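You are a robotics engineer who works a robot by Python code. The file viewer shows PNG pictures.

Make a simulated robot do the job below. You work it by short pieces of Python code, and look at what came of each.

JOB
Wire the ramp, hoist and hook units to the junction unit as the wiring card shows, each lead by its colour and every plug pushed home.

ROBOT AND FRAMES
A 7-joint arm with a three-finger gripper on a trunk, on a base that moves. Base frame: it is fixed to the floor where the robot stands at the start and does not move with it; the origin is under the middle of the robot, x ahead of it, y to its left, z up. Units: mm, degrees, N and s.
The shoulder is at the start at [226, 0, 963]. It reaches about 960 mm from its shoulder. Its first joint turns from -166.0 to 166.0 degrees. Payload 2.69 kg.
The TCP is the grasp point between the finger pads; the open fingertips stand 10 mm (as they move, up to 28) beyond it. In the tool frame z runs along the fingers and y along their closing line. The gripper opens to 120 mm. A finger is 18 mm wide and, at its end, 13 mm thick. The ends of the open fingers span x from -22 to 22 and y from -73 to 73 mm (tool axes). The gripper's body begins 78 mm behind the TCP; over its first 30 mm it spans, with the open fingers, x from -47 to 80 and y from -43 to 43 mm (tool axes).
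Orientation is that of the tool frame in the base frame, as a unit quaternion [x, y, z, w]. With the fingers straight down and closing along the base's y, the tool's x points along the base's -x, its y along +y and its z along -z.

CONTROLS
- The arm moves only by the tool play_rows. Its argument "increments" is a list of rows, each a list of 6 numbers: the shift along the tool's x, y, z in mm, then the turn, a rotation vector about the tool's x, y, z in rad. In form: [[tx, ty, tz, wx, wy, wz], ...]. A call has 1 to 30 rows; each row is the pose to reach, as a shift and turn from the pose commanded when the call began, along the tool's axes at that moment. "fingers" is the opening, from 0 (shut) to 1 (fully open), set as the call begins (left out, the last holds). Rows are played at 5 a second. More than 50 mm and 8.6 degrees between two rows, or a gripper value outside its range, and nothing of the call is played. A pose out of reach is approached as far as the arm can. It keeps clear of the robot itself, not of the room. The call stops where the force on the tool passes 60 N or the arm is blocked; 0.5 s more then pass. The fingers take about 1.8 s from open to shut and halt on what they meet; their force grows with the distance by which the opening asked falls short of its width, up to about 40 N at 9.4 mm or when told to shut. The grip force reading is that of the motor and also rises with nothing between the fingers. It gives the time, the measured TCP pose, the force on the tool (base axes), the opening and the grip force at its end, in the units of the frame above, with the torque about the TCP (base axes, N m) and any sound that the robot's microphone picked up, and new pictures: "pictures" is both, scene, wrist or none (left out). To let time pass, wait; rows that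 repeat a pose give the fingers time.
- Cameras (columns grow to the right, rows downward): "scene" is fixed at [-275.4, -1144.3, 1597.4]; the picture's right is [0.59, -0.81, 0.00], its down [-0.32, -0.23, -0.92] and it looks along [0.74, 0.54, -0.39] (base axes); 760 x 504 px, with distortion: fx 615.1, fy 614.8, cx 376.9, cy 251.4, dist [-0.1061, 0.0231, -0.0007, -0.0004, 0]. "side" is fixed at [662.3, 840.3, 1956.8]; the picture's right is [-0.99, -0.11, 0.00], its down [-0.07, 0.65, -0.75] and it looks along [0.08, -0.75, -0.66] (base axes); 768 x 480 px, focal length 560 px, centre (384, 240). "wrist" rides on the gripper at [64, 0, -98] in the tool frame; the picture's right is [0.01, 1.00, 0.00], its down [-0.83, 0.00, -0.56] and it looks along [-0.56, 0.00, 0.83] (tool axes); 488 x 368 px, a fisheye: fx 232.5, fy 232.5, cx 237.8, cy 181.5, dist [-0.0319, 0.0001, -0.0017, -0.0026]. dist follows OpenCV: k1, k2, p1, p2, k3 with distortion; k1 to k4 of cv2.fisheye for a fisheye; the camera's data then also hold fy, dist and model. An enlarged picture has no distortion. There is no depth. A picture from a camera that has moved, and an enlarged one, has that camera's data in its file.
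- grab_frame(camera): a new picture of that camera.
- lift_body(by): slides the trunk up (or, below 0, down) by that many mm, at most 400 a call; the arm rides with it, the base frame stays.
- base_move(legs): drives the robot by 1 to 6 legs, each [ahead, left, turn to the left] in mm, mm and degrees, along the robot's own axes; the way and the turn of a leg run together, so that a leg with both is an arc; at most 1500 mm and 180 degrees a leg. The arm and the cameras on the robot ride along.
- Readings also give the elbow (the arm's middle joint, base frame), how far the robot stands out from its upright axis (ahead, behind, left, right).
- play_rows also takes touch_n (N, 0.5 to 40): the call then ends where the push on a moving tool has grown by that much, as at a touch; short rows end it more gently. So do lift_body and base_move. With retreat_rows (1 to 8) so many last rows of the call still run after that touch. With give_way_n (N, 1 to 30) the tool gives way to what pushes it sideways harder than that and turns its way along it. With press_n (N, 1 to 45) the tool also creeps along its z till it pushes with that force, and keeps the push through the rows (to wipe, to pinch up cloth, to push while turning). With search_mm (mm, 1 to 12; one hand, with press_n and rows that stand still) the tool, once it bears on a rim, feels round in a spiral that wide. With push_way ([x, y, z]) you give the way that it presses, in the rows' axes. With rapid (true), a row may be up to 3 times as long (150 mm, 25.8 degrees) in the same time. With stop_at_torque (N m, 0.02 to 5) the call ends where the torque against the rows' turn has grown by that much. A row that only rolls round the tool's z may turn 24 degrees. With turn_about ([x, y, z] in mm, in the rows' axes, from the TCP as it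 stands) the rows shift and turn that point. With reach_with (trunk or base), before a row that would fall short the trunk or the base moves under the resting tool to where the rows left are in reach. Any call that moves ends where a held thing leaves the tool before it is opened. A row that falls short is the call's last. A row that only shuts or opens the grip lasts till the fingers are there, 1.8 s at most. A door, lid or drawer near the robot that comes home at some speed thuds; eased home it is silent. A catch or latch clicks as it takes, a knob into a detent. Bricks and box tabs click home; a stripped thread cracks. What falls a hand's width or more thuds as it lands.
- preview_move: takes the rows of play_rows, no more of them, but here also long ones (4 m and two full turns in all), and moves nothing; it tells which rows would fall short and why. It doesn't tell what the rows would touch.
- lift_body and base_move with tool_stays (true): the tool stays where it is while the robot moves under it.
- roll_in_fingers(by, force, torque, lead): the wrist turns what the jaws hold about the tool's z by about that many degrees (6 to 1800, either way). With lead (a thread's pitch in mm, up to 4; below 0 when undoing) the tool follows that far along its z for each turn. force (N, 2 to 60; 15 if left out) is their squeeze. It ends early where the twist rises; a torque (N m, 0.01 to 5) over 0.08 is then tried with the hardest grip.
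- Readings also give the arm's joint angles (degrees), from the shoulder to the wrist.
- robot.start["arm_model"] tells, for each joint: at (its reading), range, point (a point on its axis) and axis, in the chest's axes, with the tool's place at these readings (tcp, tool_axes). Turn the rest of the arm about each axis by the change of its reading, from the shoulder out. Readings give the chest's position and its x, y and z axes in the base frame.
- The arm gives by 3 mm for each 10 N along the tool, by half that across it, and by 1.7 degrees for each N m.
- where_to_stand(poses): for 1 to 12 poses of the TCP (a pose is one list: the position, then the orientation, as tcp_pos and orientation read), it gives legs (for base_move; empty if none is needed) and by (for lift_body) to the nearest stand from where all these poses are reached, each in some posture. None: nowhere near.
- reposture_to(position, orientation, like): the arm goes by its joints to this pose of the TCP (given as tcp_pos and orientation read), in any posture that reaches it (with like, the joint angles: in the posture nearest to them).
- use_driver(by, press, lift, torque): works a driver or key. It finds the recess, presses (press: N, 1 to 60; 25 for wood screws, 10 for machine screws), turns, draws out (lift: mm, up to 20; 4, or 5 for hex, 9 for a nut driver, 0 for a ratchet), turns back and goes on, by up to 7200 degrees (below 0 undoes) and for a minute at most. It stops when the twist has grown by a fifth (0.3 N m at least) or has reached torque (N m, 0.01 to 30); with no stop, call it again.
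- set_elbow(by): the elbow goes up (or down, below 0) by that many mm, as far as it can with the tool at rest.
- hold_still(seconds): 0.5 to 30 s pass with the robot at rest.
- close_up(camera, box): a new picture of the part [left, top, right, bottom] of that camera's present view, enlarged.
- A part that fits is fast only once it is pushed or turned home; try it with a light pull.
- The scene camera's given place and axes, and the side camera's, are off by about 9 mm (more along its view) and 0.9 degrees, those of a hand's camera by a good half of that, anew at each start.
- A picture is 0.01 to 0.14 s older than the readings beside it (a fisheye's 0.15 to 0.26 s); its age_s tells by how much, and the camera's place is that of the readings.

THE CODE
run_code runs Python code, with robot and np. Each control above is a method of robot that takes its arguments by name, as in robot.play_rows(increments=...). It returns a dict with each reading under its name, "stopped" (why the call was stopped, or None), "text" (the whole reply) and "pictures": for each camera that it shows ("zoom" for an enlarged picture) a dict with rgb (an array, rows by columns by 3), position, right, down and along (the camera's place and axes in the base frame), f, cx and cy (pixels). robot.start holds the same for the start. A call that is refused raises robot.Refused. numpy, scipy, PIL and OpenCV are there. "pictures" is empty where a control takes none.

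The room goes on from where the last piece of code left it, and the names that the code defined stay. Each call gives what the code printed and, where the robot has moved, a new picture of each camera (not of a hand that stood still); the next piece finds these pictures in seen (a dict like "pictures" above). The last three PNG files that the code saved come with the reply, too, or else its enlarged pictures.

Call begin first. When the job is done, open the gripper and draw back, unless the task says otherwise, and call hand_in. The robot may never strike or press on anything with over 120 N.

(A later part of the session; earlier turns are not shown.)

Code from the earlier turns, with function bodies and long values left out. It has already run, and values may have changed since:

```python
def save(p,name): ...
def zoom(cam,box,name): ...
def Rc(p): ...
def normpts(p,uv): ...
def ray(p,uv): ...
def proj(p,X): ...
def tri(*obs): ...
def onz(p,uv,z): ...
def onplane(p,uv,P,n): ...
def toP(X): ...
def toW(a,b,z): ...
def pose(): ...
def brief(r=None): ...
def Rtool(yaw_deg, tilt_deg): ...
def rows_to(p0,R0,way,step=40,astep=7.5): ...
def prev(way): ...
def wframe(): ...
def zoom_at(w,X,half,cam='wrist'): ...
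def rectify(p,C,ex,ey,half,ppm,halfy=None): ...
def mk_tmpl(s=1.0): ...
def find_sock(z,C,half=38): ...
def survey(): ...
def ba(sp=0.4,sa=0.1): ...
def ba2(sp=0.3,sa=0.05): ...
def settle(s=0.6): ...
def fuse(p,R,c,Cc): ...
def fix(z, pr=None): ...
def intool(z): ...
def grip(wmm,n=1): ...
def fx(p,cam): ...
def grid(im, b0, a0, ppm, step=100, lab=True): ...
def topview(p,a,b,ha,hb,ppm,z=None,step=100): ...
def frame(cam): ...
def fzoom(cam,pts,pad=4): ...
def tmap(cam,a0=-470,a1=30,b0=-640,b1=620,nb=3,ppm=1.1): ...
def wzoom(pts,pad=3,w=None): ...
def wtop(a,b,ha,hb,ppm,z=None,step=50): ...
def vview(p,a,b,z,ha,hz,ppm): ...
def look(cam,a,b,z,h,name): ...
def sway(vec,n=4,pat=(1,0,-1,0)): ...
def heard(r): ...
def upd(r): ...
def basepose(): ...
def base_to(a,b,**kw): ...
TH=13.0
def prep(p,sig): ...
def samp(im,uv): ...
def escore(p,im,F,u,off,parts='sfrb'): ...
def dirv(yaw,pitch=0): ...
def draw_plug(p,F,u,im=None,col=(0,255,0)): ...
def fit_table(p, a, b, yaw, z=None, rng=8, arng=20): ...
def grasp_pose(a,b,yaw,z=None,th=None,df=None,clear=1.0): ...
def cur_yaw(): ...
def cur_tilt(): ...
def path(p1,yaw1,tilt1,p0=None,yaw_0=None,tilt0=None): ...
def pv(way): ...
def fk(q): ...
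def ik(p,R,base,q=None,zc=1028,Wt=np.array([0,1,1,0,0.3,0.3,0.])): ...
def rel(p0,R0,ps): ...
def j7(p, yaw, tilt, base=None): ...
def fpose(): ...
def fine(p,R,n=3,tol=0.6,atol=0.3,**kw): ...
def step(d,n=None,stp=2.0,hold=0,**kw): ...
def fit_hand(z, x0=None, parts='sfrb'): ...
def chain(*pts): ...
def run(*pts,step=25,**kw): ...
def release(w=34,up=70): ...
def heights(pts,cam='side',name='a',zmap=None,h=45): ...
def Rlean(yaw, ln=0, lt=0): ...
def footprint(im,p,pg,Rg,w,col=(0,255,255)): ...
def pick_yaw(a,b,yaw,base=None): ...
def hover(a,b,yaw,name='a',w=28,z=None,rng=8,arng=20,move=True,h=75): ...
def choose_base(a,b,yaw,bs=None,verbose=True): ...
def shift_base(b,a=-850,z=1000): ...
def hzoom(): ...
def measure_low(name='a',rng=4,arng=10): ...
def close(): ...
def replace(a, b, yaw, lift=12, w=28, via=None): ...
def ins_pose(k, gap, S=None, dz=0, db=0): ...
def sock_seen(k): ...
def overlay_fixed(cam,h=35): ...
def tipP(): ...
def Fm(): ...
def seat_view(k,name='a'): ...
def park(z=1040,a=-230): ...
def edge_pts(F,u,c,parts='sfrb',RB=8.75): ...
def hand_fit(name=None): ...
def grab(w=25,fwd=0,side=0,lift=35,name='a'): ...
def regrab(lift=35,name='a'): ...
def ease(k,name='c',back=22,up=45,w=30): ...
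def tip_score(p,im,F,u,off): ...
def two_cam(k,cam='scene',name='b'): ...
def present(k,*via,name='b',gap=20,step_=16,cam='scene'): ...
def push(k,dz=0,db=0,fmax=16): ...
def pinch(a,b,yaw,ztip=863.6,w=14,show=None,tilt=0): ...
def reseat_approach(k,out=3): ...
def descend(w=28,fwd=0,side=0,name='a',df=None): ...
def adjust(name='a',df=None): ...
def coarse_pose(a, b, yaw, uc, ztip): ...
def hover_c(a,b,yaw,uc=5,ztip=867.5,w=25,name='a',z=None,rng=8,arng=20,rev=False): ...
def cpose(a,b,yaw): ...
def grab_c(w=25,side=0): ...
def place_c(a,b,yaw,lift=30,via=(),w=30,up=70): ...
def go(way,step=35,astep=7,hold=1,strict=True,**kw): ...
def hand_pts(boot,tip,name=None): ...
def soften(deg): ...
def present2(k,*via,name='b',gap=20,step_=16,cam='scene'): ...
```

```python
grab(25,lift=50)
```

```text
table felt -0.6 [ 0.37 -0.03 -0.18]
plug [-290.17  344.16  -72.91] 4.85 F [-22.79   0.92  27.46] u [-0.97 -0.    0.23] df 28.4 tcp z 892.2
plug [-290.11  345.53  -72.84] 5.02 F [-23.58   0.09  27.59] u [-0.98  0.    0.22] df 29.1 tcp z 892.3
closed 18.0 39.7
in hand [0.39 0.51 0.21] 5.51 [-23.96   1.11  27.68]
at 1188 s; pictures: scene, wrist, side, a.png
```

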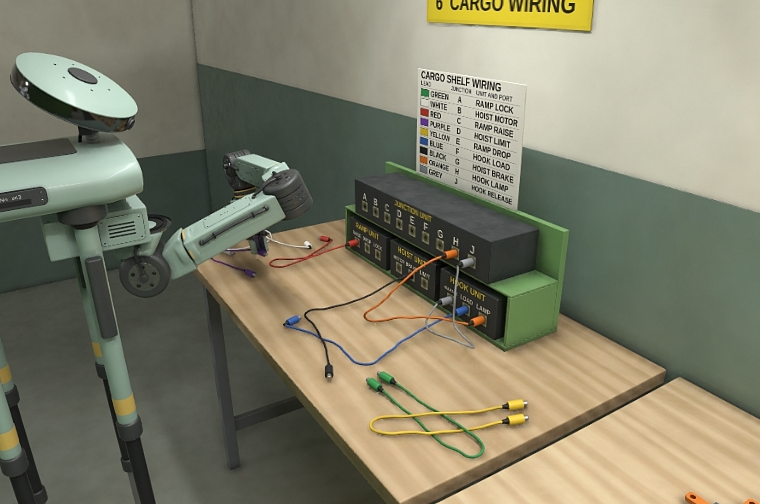

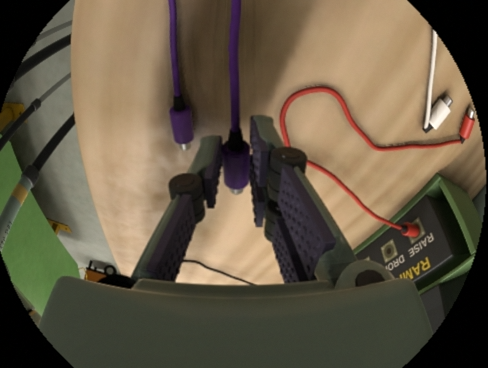

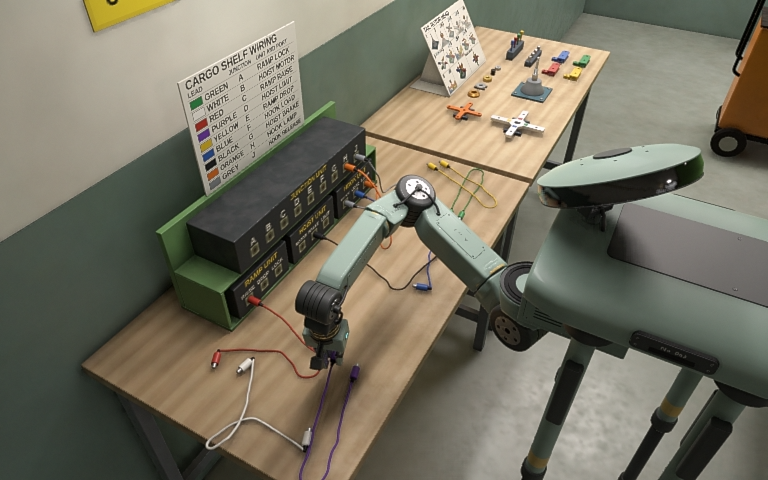

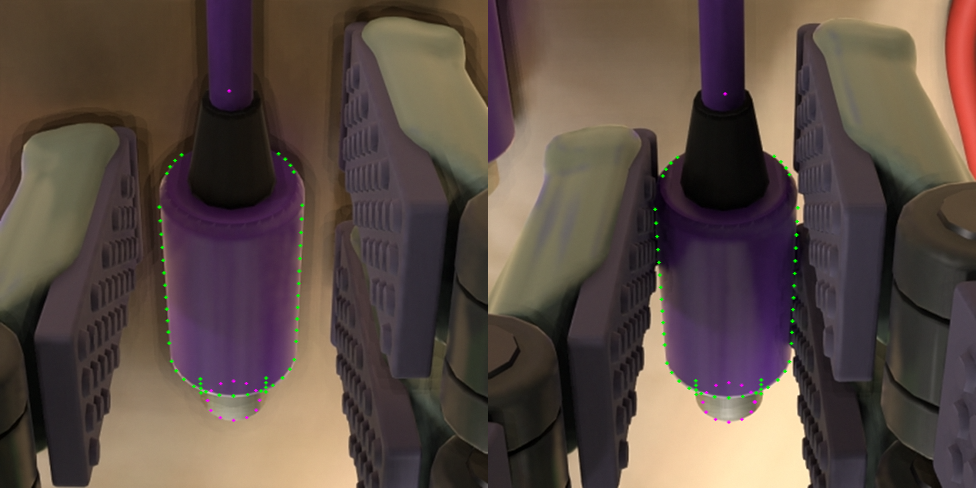

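```python
run((-295,250,985,-78,TH),(-290,50,1000,-85,TH),(-285,-120,1000,-85,TH),step=16,touch_n=5); settle(0.7); brief()
look('scene',-280,230,900,260,'a'); look('side',-280,250,900,260,'b')
```

```text
t 1208.5 P [-285.86 -120.05 1001.6 ] F(n,t,z) [-0.12 -0.48 -0.7 ] w 18.0 gf 39.6 stop None J [ 91. 108. -71. 114. -78. 104. -69.] elb [-619. -206. 1157.] {}
at 1209 s; pictures: scene, wrist, side, a.png, b.png
```

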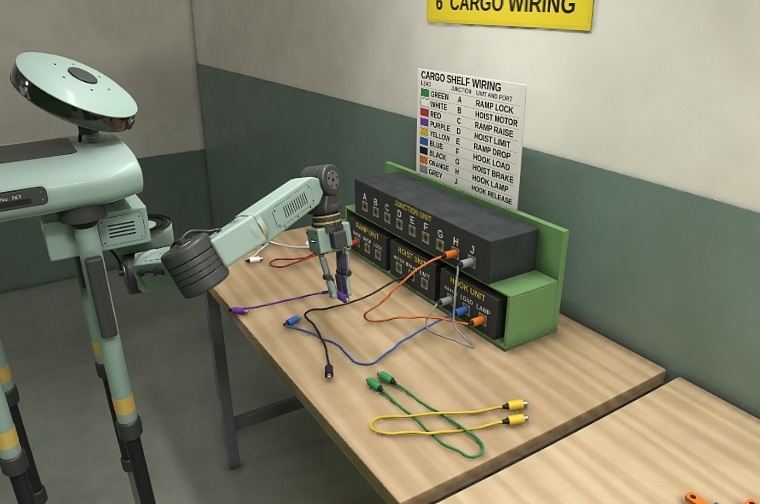

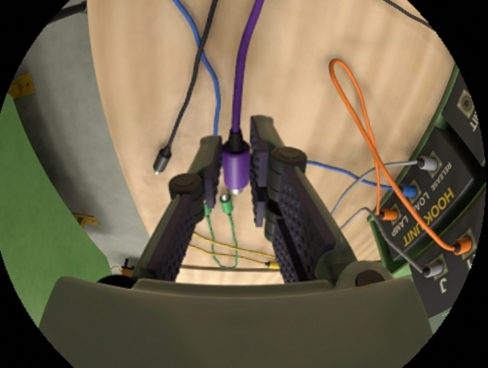

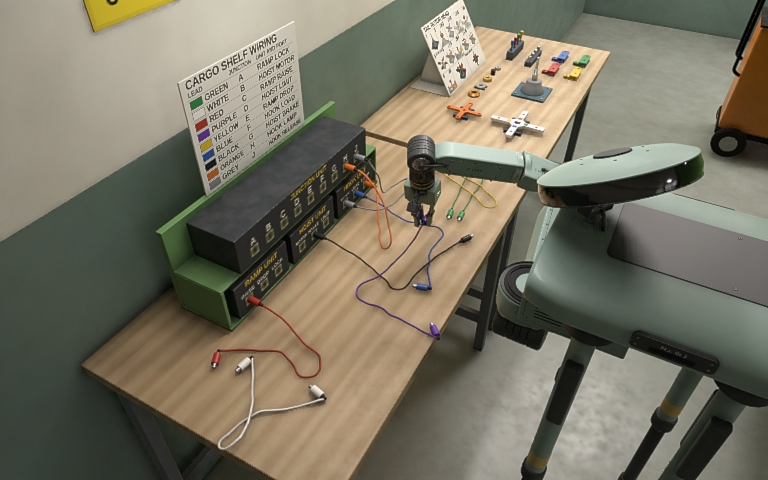

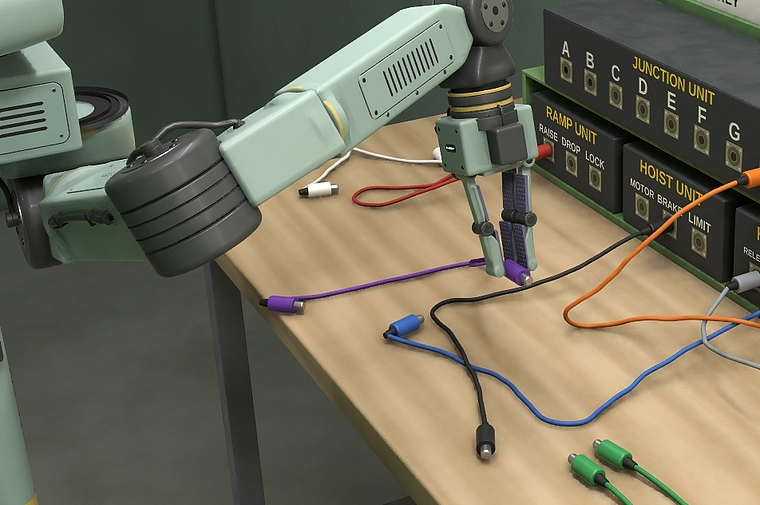

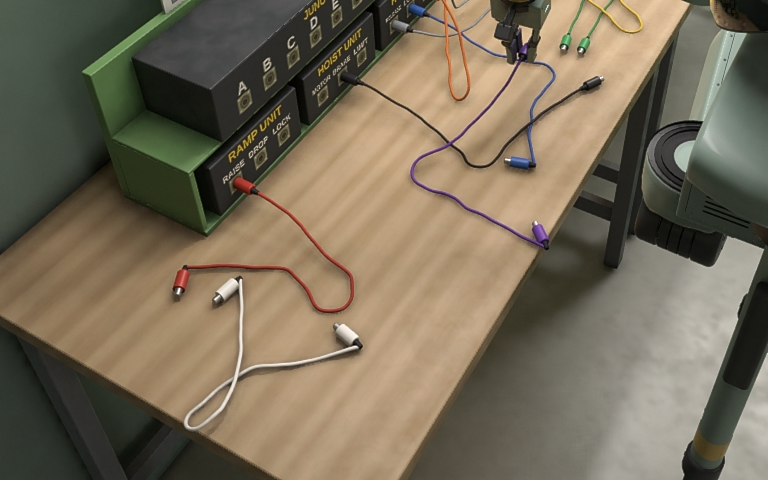

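```python
run((-220,-70,1000,-85,TH),(-140,-30,1000,-80,TH),step=12,touch_n=5); settle(0.7); brief()
look('side',-250,80,900,220,'b')
```

```text
t 1216.5 P [-139.59  -31.39  999.4 ] F(n,t,z) [-0.75  0.77 -0.2 ] w 18.0 gf 39.6 stop None J [ 63. 111. -80.  94. -80. 103. -68.] elb [-460. -149. 1169.] {}
at 1217 s; pictures: scene, wrist, side, b.png
```

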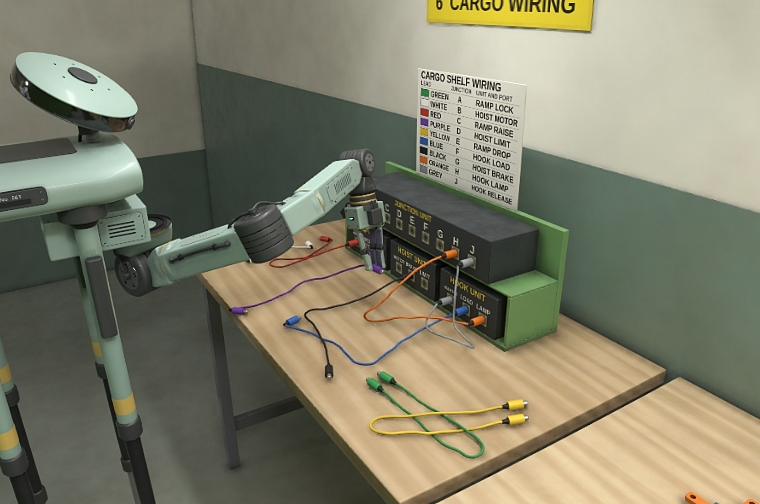

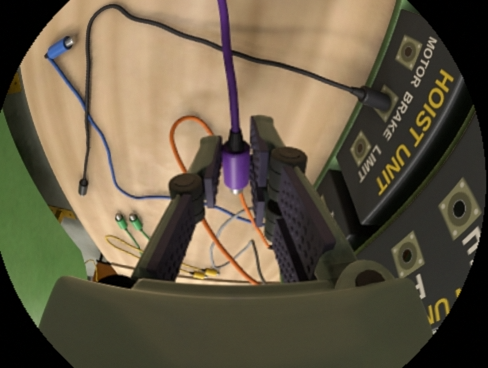

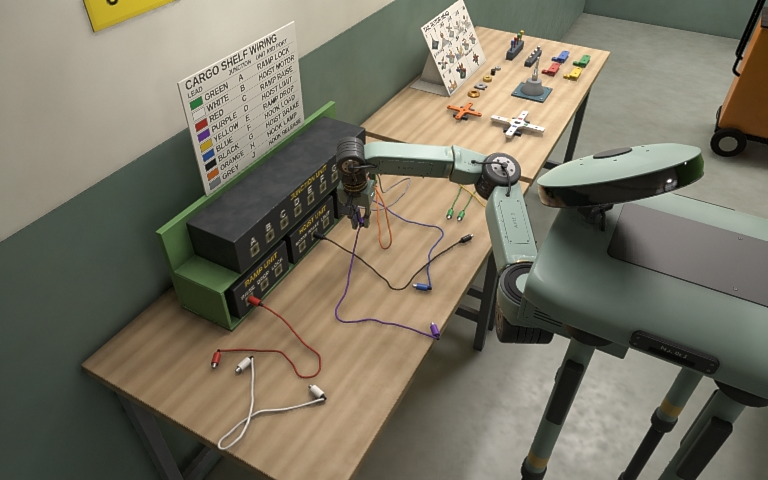

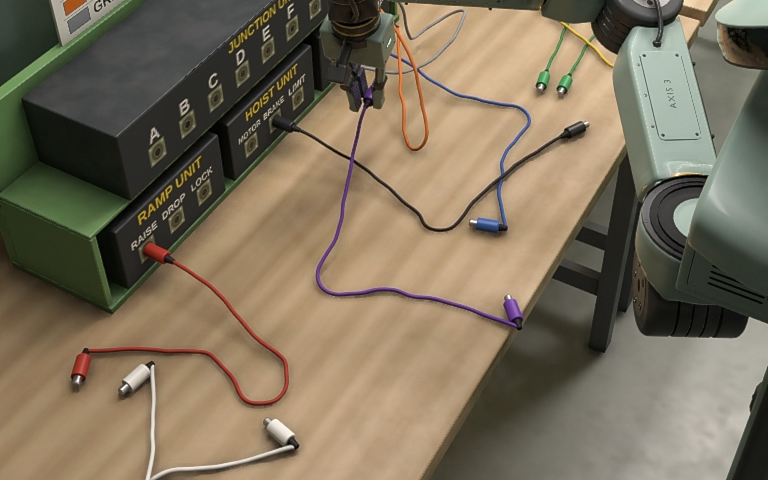

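```python
way=[(toW(-120,20,1090),Rlean(-70,12,-8)),(toW(-70,80,1190),Rlean(-60,26,-4)),(toW(-55,90,1235),Rlean(-55,33,0))]
if pv(way): go(way,step=14,touch_n=5)
settle(0.8); brief()
look('side',-250,80,930,220,'b')
```

```text
t 1229.4 P [ -54.86   88.85 1233.3 ] F(n,t,z) [-0.27  0.65 -0.9 ] w 18.0 gf 39.3 stop None J [ 50. 118. -59.  77. -87.  97. -90.] elb [-421.  -84. 1222.] {}
at 1229 s; pictures: scene, wrist, side, b.png
```

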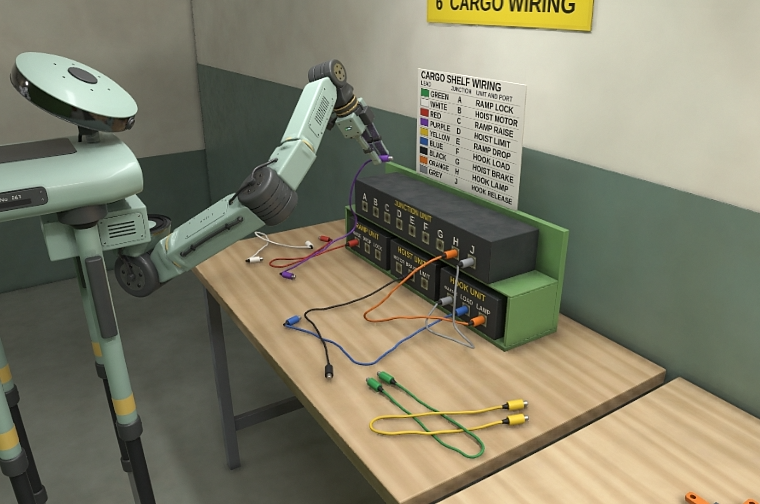

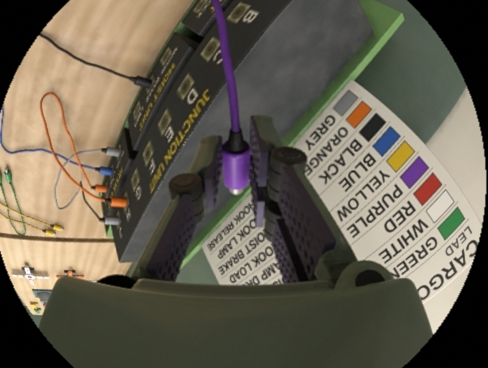

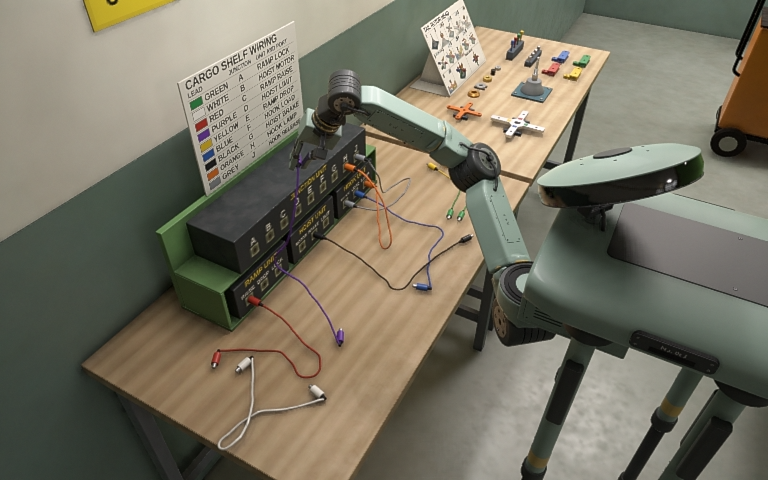

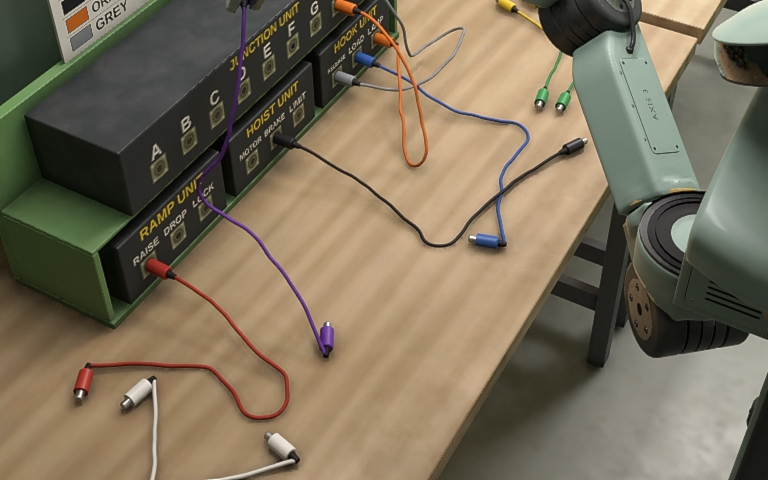

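```python
way=[(toW(-110,50,1170),Rlean(-45,24,0)),(toW(-150,0,1080),Rtool(-25,TH)),(toW(-140,-35,1000),Rtool(0,TH))]
if pv(way): go(way,step=14,touch_n=5)
settle(0.8); brief(); hand_fit('a')
look('side',-200,80,930,220,'b')
```

```text
t 1242.8 P [-138.79  -35.39  999.8 ] F(n,t,z) [-0.25 -0.43  0.3 ] w 18.0 gf 39.8 stop None J [  71.  100.  -70.   99.  -83.   97. -149.] elb [-493. -188. 1114.] {}
in hand [ 0.37  0.21 -0.28] 5.8 [-23.94   0.81  27.68]
at 1243 s; pictures: scene, wrist, side, a.png, b.png
```

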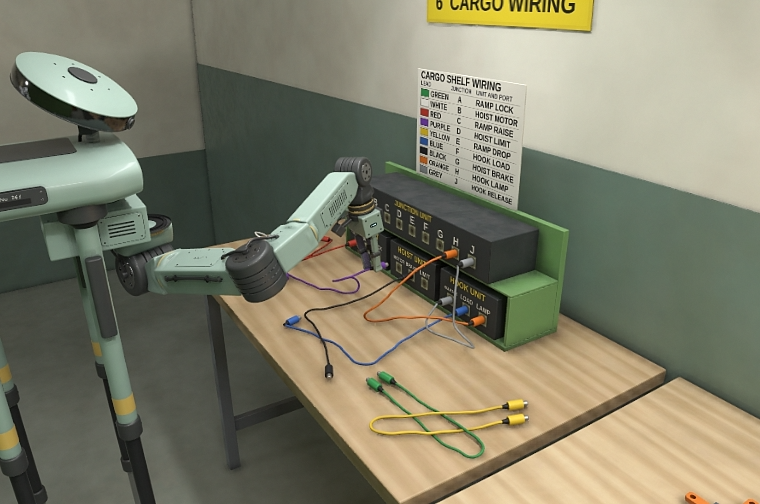

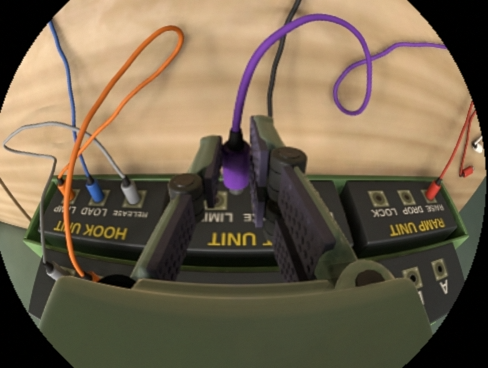

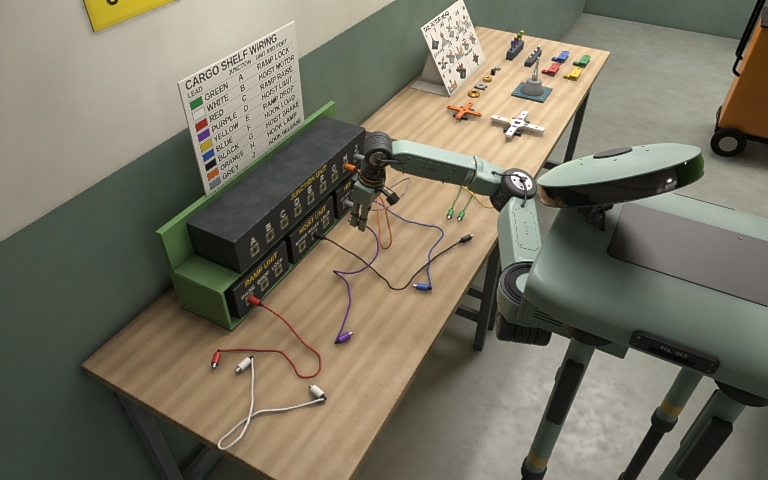

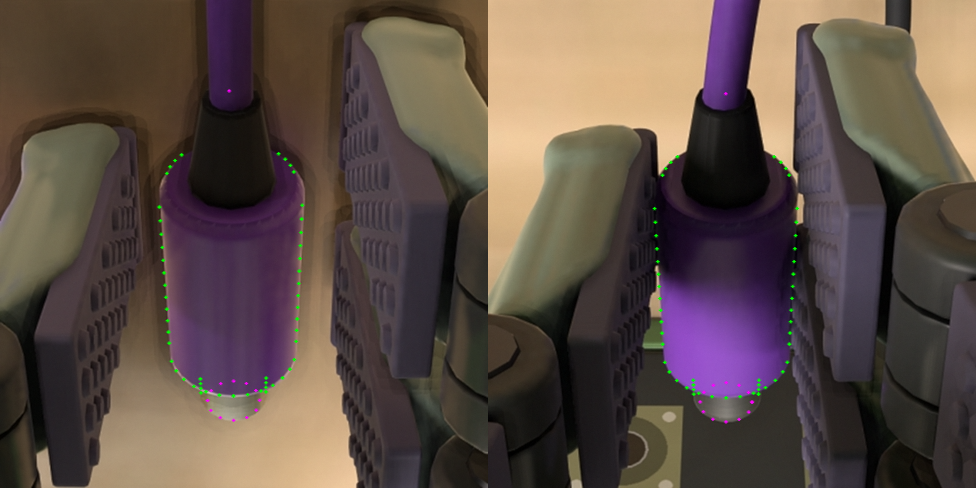

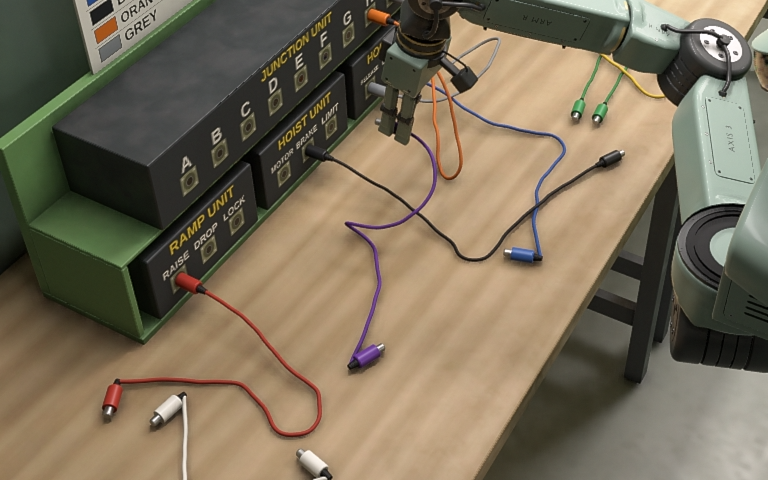

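```python
present('limit',(-90,-55,965,0,TH))
```

```text
in hand [ 0.43  0.27 -0.1 ] 5.72 [-24.     0.87  27.69]
t 1248.2 P [-61.5  -61.09 929.7 ] F(n,t,z) [0.68 0.71 0.  ] w 18.0 gf 39.7 stop None J [  63.   96.  -78.   85.  -90.   90. -157.] elb [-450. -169. 1080.] {}
socket ok True 0.9 t 3.2 score 5.55 2.4 true-read (a,b,z) [ 2.33  0.27 -2.15]
at 1248 s; pictures: scene, wrist, side, b.png
```

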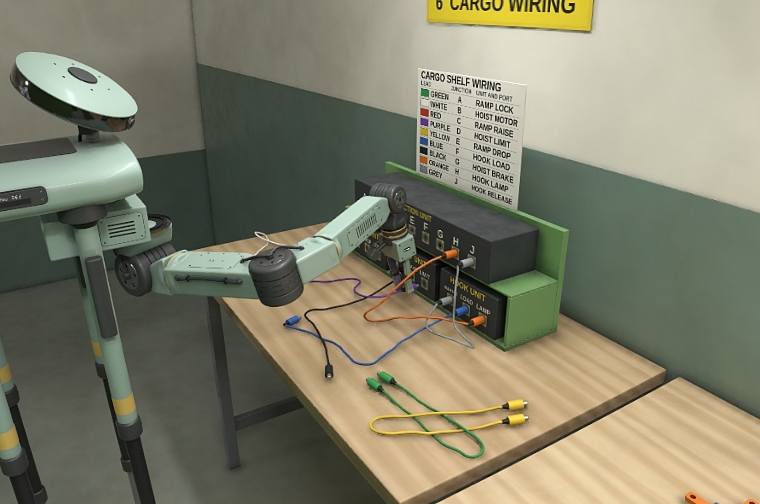

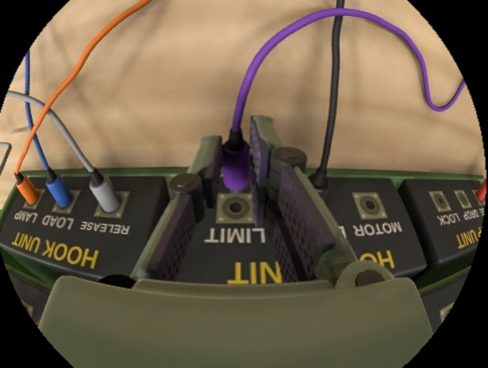

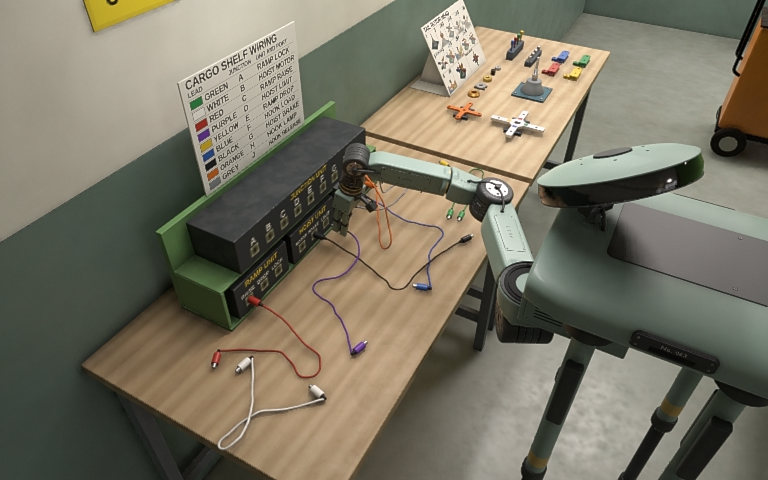

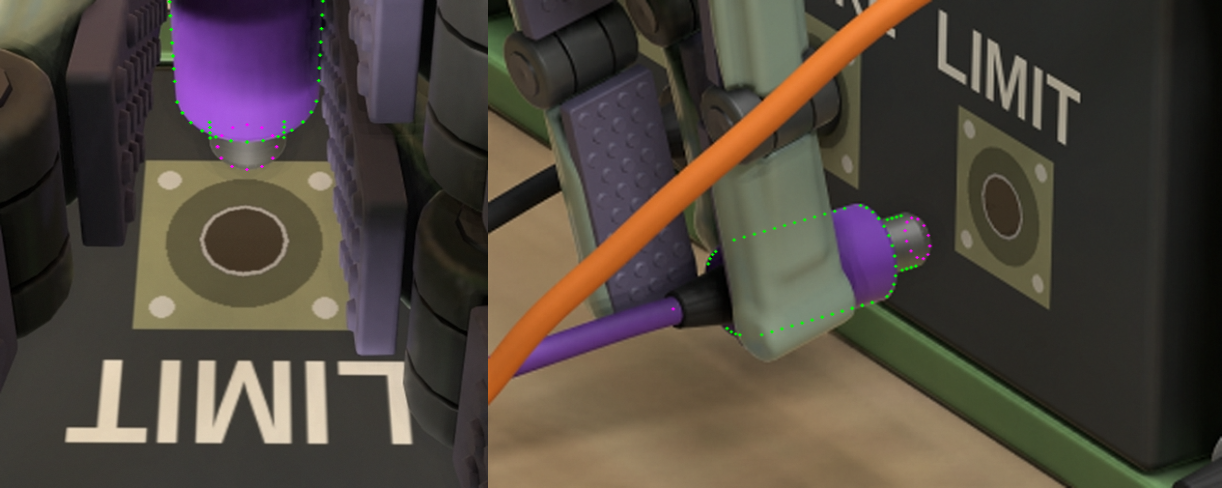

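```python
if push('limit'): ease('limit')
```

```text
tip [-4.25  0.31 -0.1 ]
tip [ 2.71  0.15 -0.66] [-3.5  -0.88 -0.23] False
tip [6.51 0.53 0.14] [-10.13  -0.03  -0.62] False
tip [6.7  0.49 0.16] [-10.75   0.22  -0.56] False
tip [ 6.98 -0.42 -0.19] [-13.78  -0.32  -0.4 ] False
   >> heard: snap
tip [9.9  0.27 0.02] [-9.98 -0.35 -1.32] False
tip [11.44  0.77 -0.14] [-11.76  -0.59  -1.25] False
tip [10.93  0.21 -1.09] [-16.04  -0.17  -0.9 ] False
snap True
pull [ 8.79 -0.69  2.19] [ 3.43  0.31 -1.93]
t 1273.5 P [ -92.86  -60.7  1006.9 ] F(n,t,z) [-0.29 -0.88 -0.1 ] w 29.6 gf 0.1 stop None J [  66.  102.  -73.   87.  -84.   96. -156.] elb [-466. -171. 1120.] {}
at 1274 s; pictures: scene, wrist, side, c.png
```

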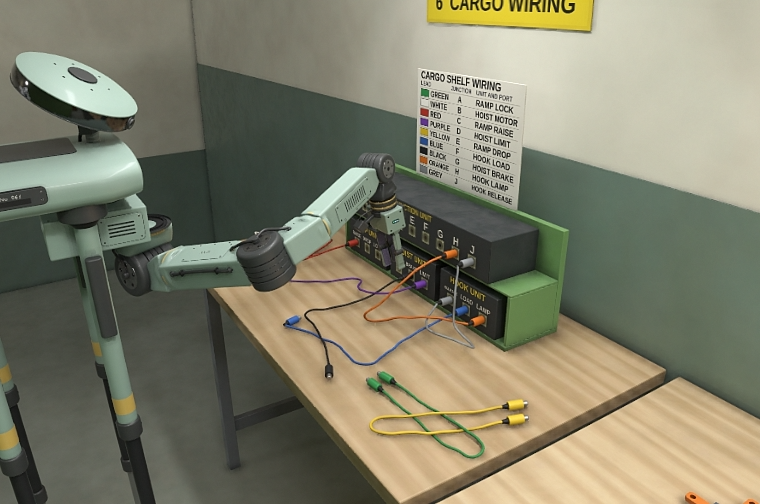

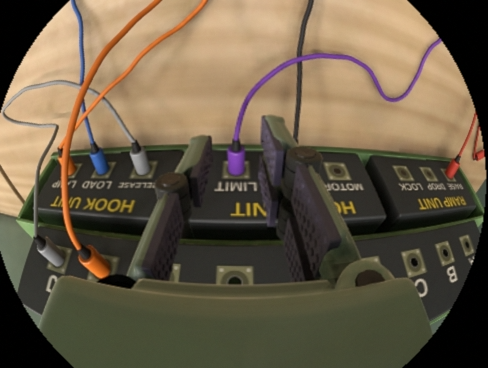

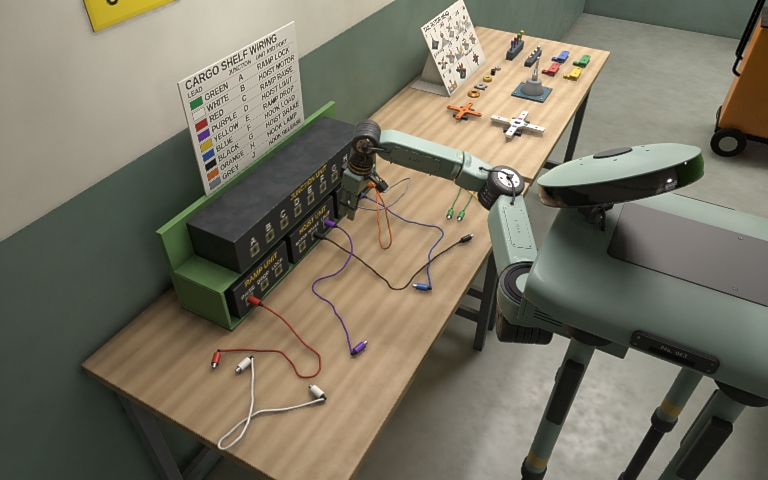

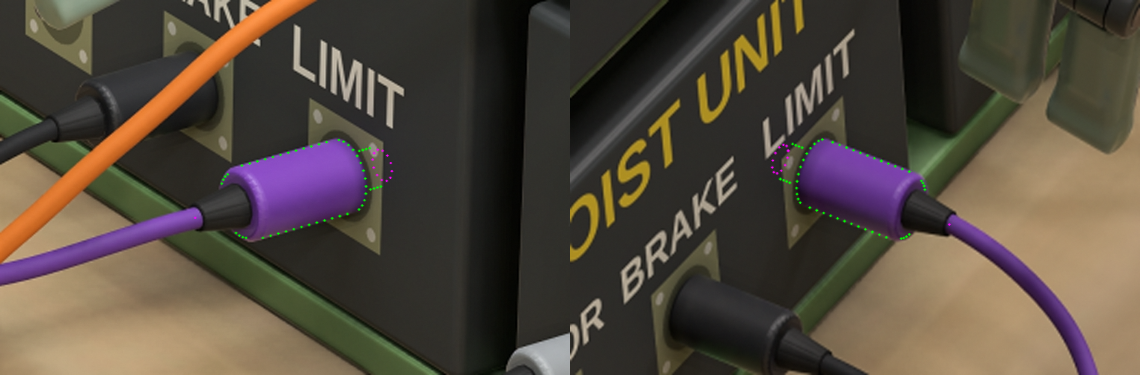

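```python
run((-200,-40,1030,0,TH),(-310,-40,1030,-60,TH)); base_to(-880,-50)
hover(-375,-240,-117,w=25)
```

```text
base [-880.7  -49.8    0.2] None
plug [-373.91 -236.37 -117.18] 4.48
t 1282.4 P [-369.01 -226.65  967.8 ] F(n,t,z) [ 0.14 -0.59  0.4 ] w 45.7 gf 0.1 stop None J [ 95. 112. -71. 129. -67. 101. -25.] elb [-648. -380. 1184.] {}
at 1282 s; pictures: scene, wrist, side, a.png
```

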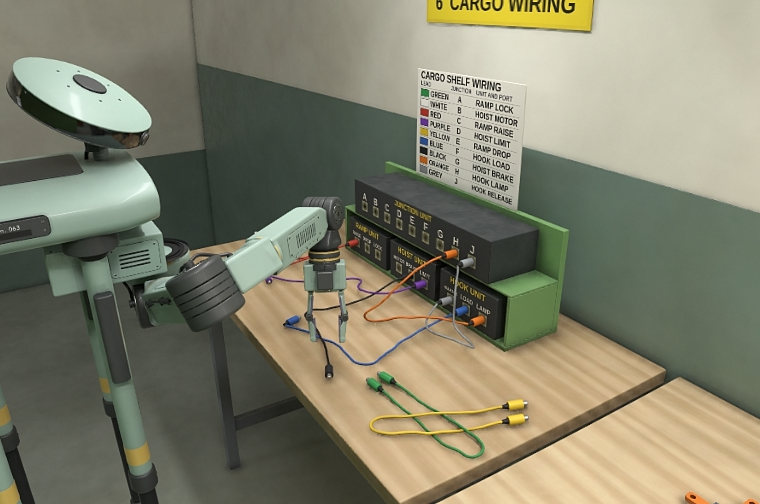

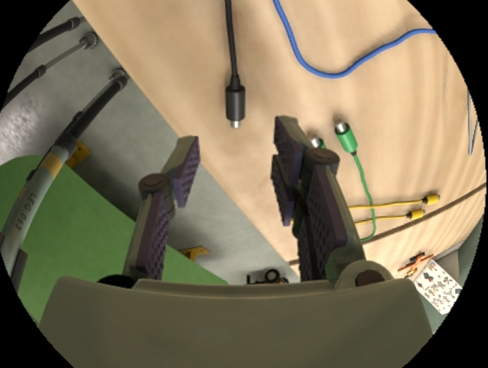

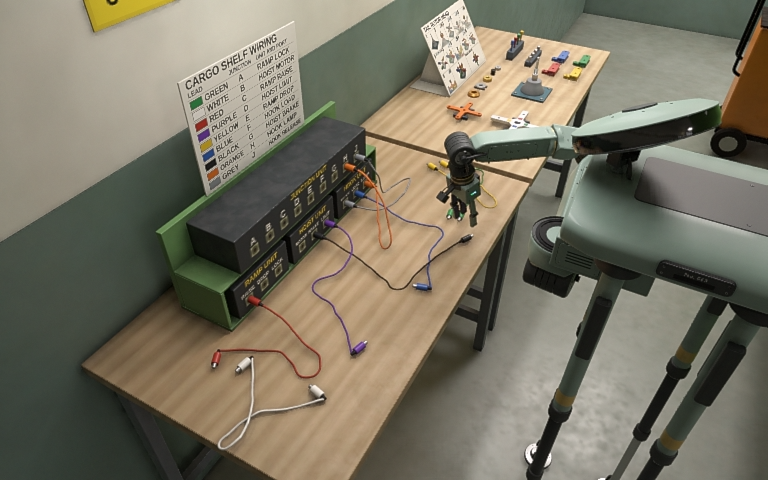

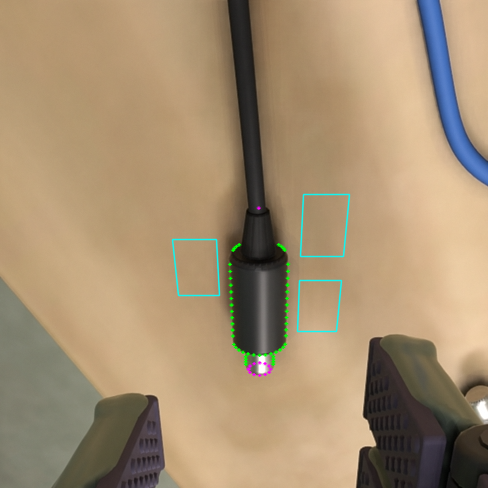

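```python
grab(25,lift=50)
```

```text
table felt -0.5 [ 0.38 -0.14  0.27]
plug [-373.38 -236.5  -117.24] 4.09 F [-24.03   0.2   29.08] u [-0.97  0.    0.22] df 29.9 tcp z 893.7
closed 17.4 40.2
in hand [-0.05  0.72 -0.32] 4.65 [-23.98   1.32  29.07]
at 1298 s; pictures: scene, wrist, side, a.png
```

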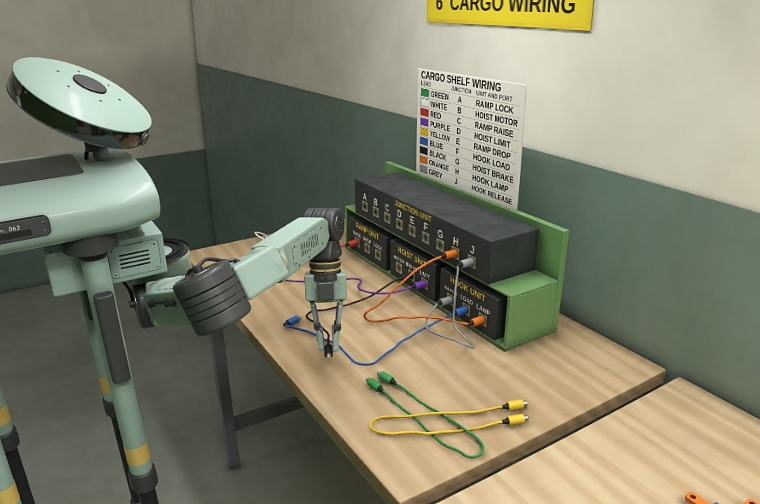

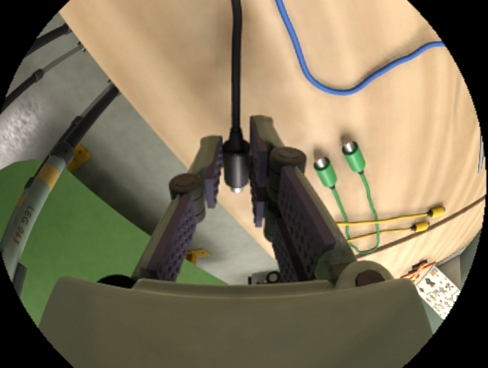

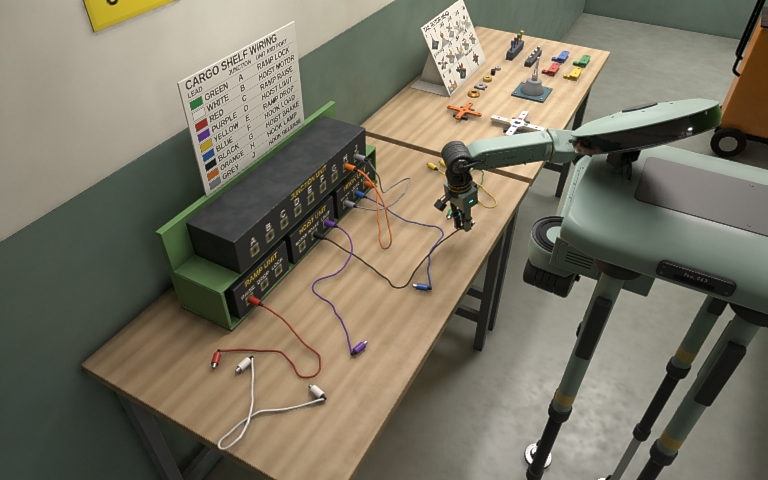

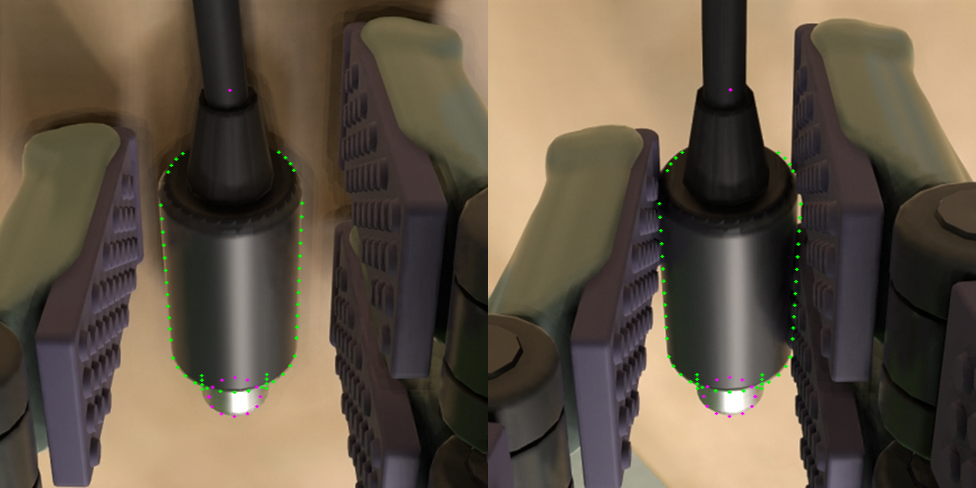

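```python
run((-345,-205,1010,-100,TH),(-270,-160,1080,-55,TH),(-180,-125,1100,-15,TH),(-120,-120,1097,0,TH),step=16,touch_n=5); settle(0.8); brief(); hand_fit('a')
look('side',-150,0,950,200,'b'); look('scene',-150,-50,950,200,'c')
```

```text
t 1313.9 P [-120.01 -119.1  1098.1 ] F(n,t,z) [ 0.24  0.21 -0.4 ] w 17.4 gf 40.2 stop None J [  55.  108.  -64.   88.  -80.  106. -142.] elb [-437. -307. 1160.] {}
in hand [-0.21  0.28 -0.3 ] 3.16 [-23.83   0.88  29.04]
at 1314 s; pictures: scene, wrist, side, a.png, b.png, c.png
```

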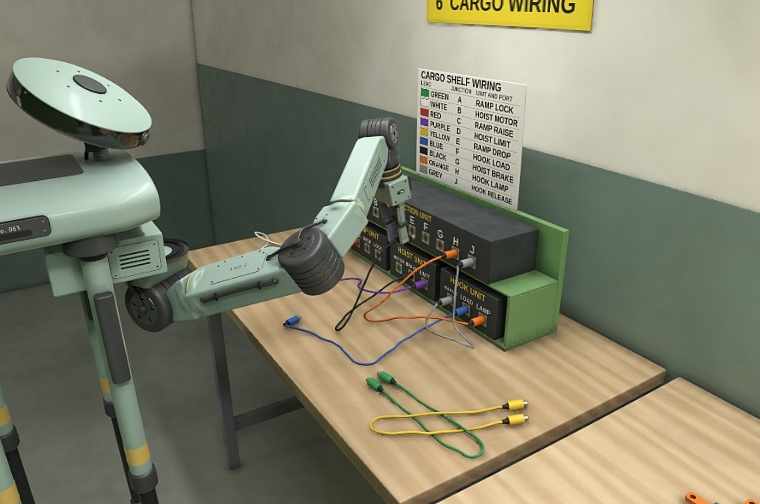

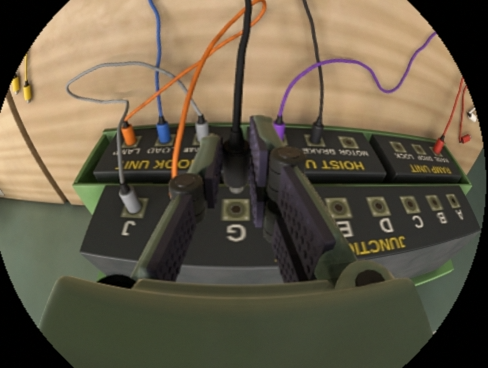

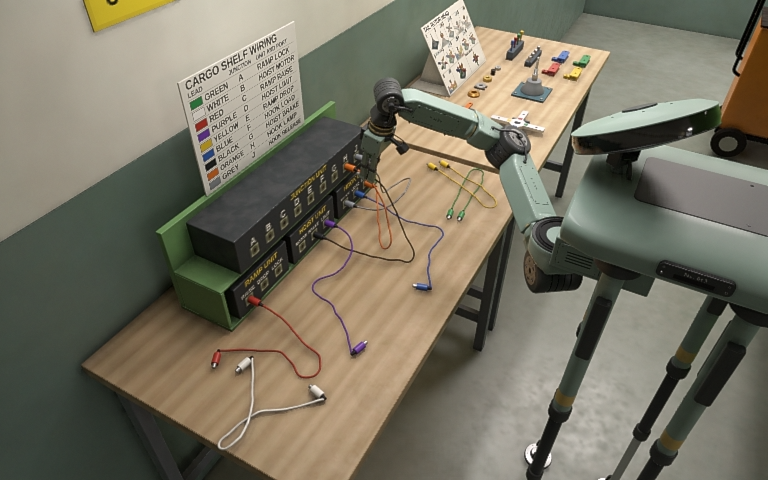

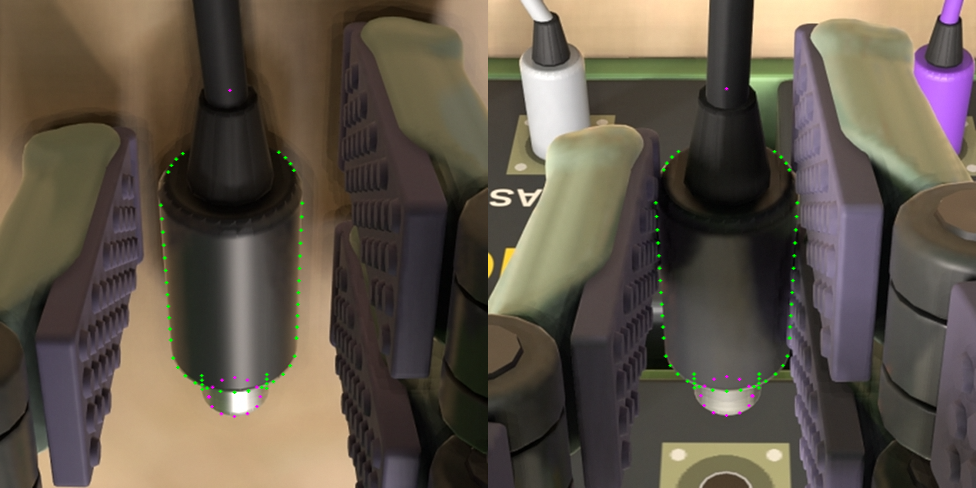

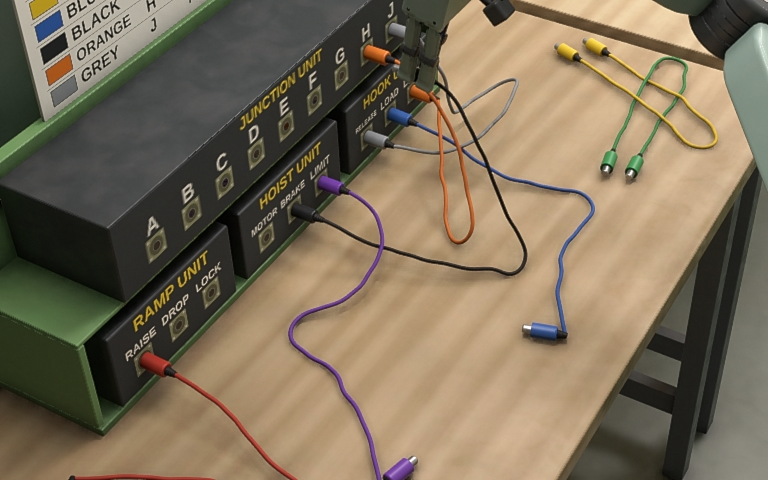

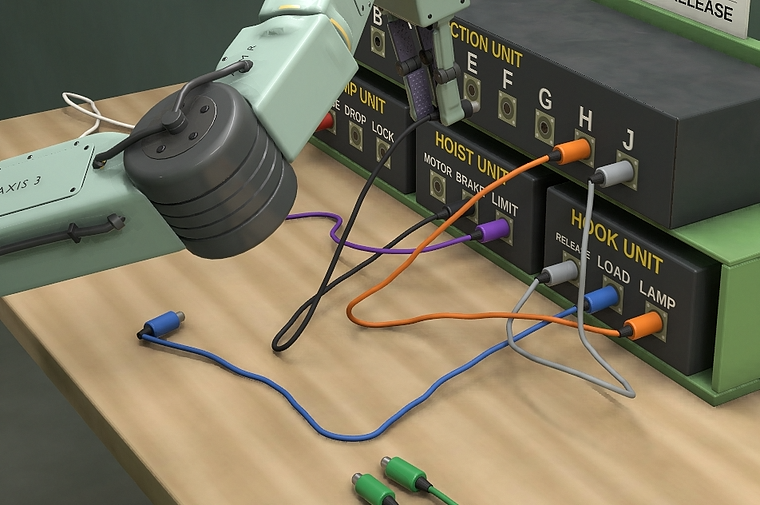

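```python
present2('G')
```

```text
t 1318.3 P [ -60.18 -121.84 1059.9 ] F(n,t,z) [ 0.98  0.51 -1.3 ] w 17.4 gf 39.7 stop None J [  49.  105.  -70.   79.  -86.  102. -147.] elb [-403. -286. 1144.] {}
socket ok True 0.86 t 2.8 score 2.94 1.8 true-read (a,b,z) [ 2.03  0.35 -2.33]
at 1318 s; pictures: scene, wrist, side, b.png
```

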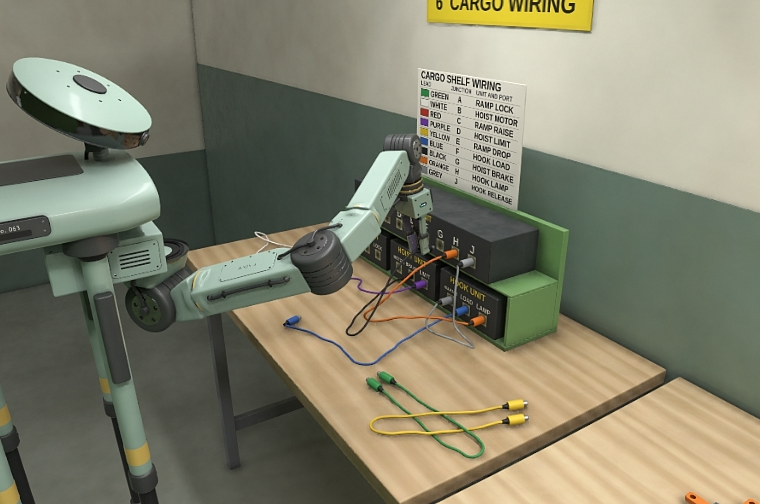

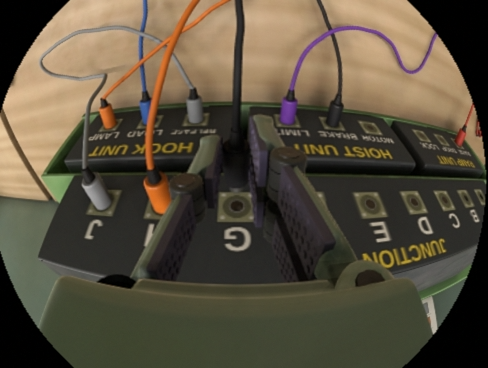

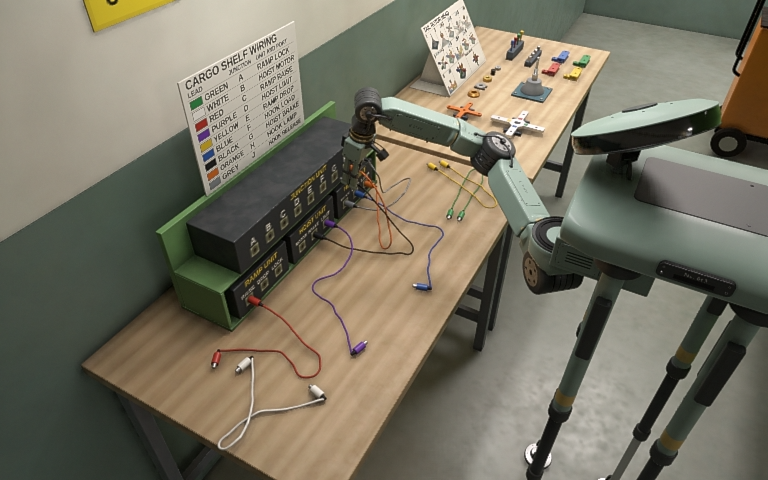

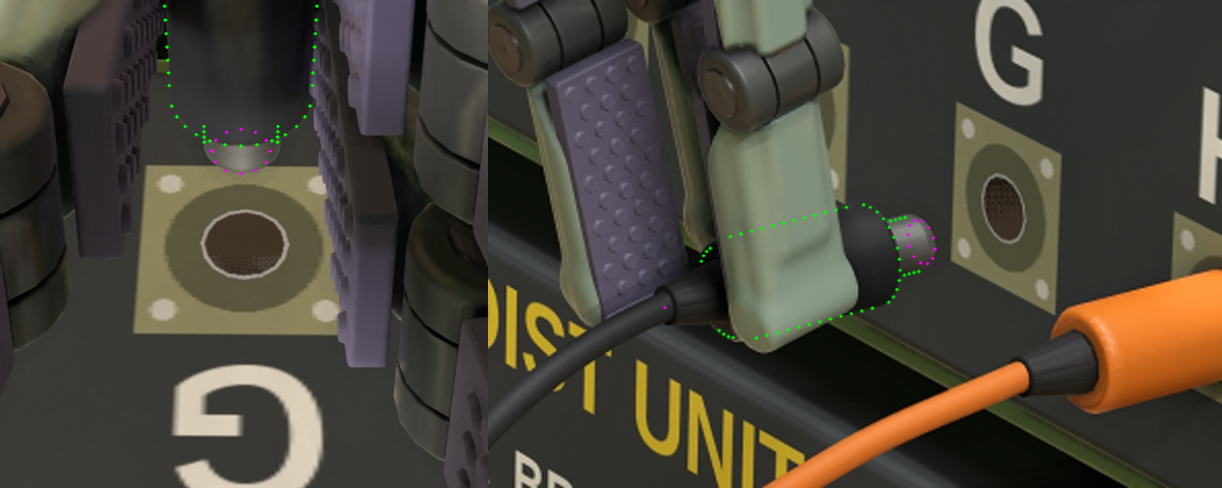

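```python
if push('G',dz=-0.4): ease('G')
```

```text
tip [-3.53  0.28  0.49]
tip [ 4.2  -0.44  0.87] [-3.6   0.83 -0.55] False
tip [6.66 0.76 0.35] [-11.86   0.28  -1.1 ] False
tip [ 8.39  0.14 -0.62] [-12.43   0.99  -1.4 ] False
   >> heard: snap
tip [10.36 -0.05 -0.09] [-10.04   1.56  -1.19] False
tip [9.76 0.41 0.79] [-13.71   1.35  -1.82] False
snap True
pull [8.2  0.29 2.33] [ 3.95  0.55 -1.88]
t 1339.9 P [ -94.64 -120.46 1138.2 ] F(n,t,z) [0.09 0.04 0.7 ] w 30.3 gf 0.0 stop None J [  50.  112.  -64.   76.  -80.  108. -147.] elb [-419. -276. 1184.] {}
at 1340 s; pictures: scene, wrist, side, c.png
```

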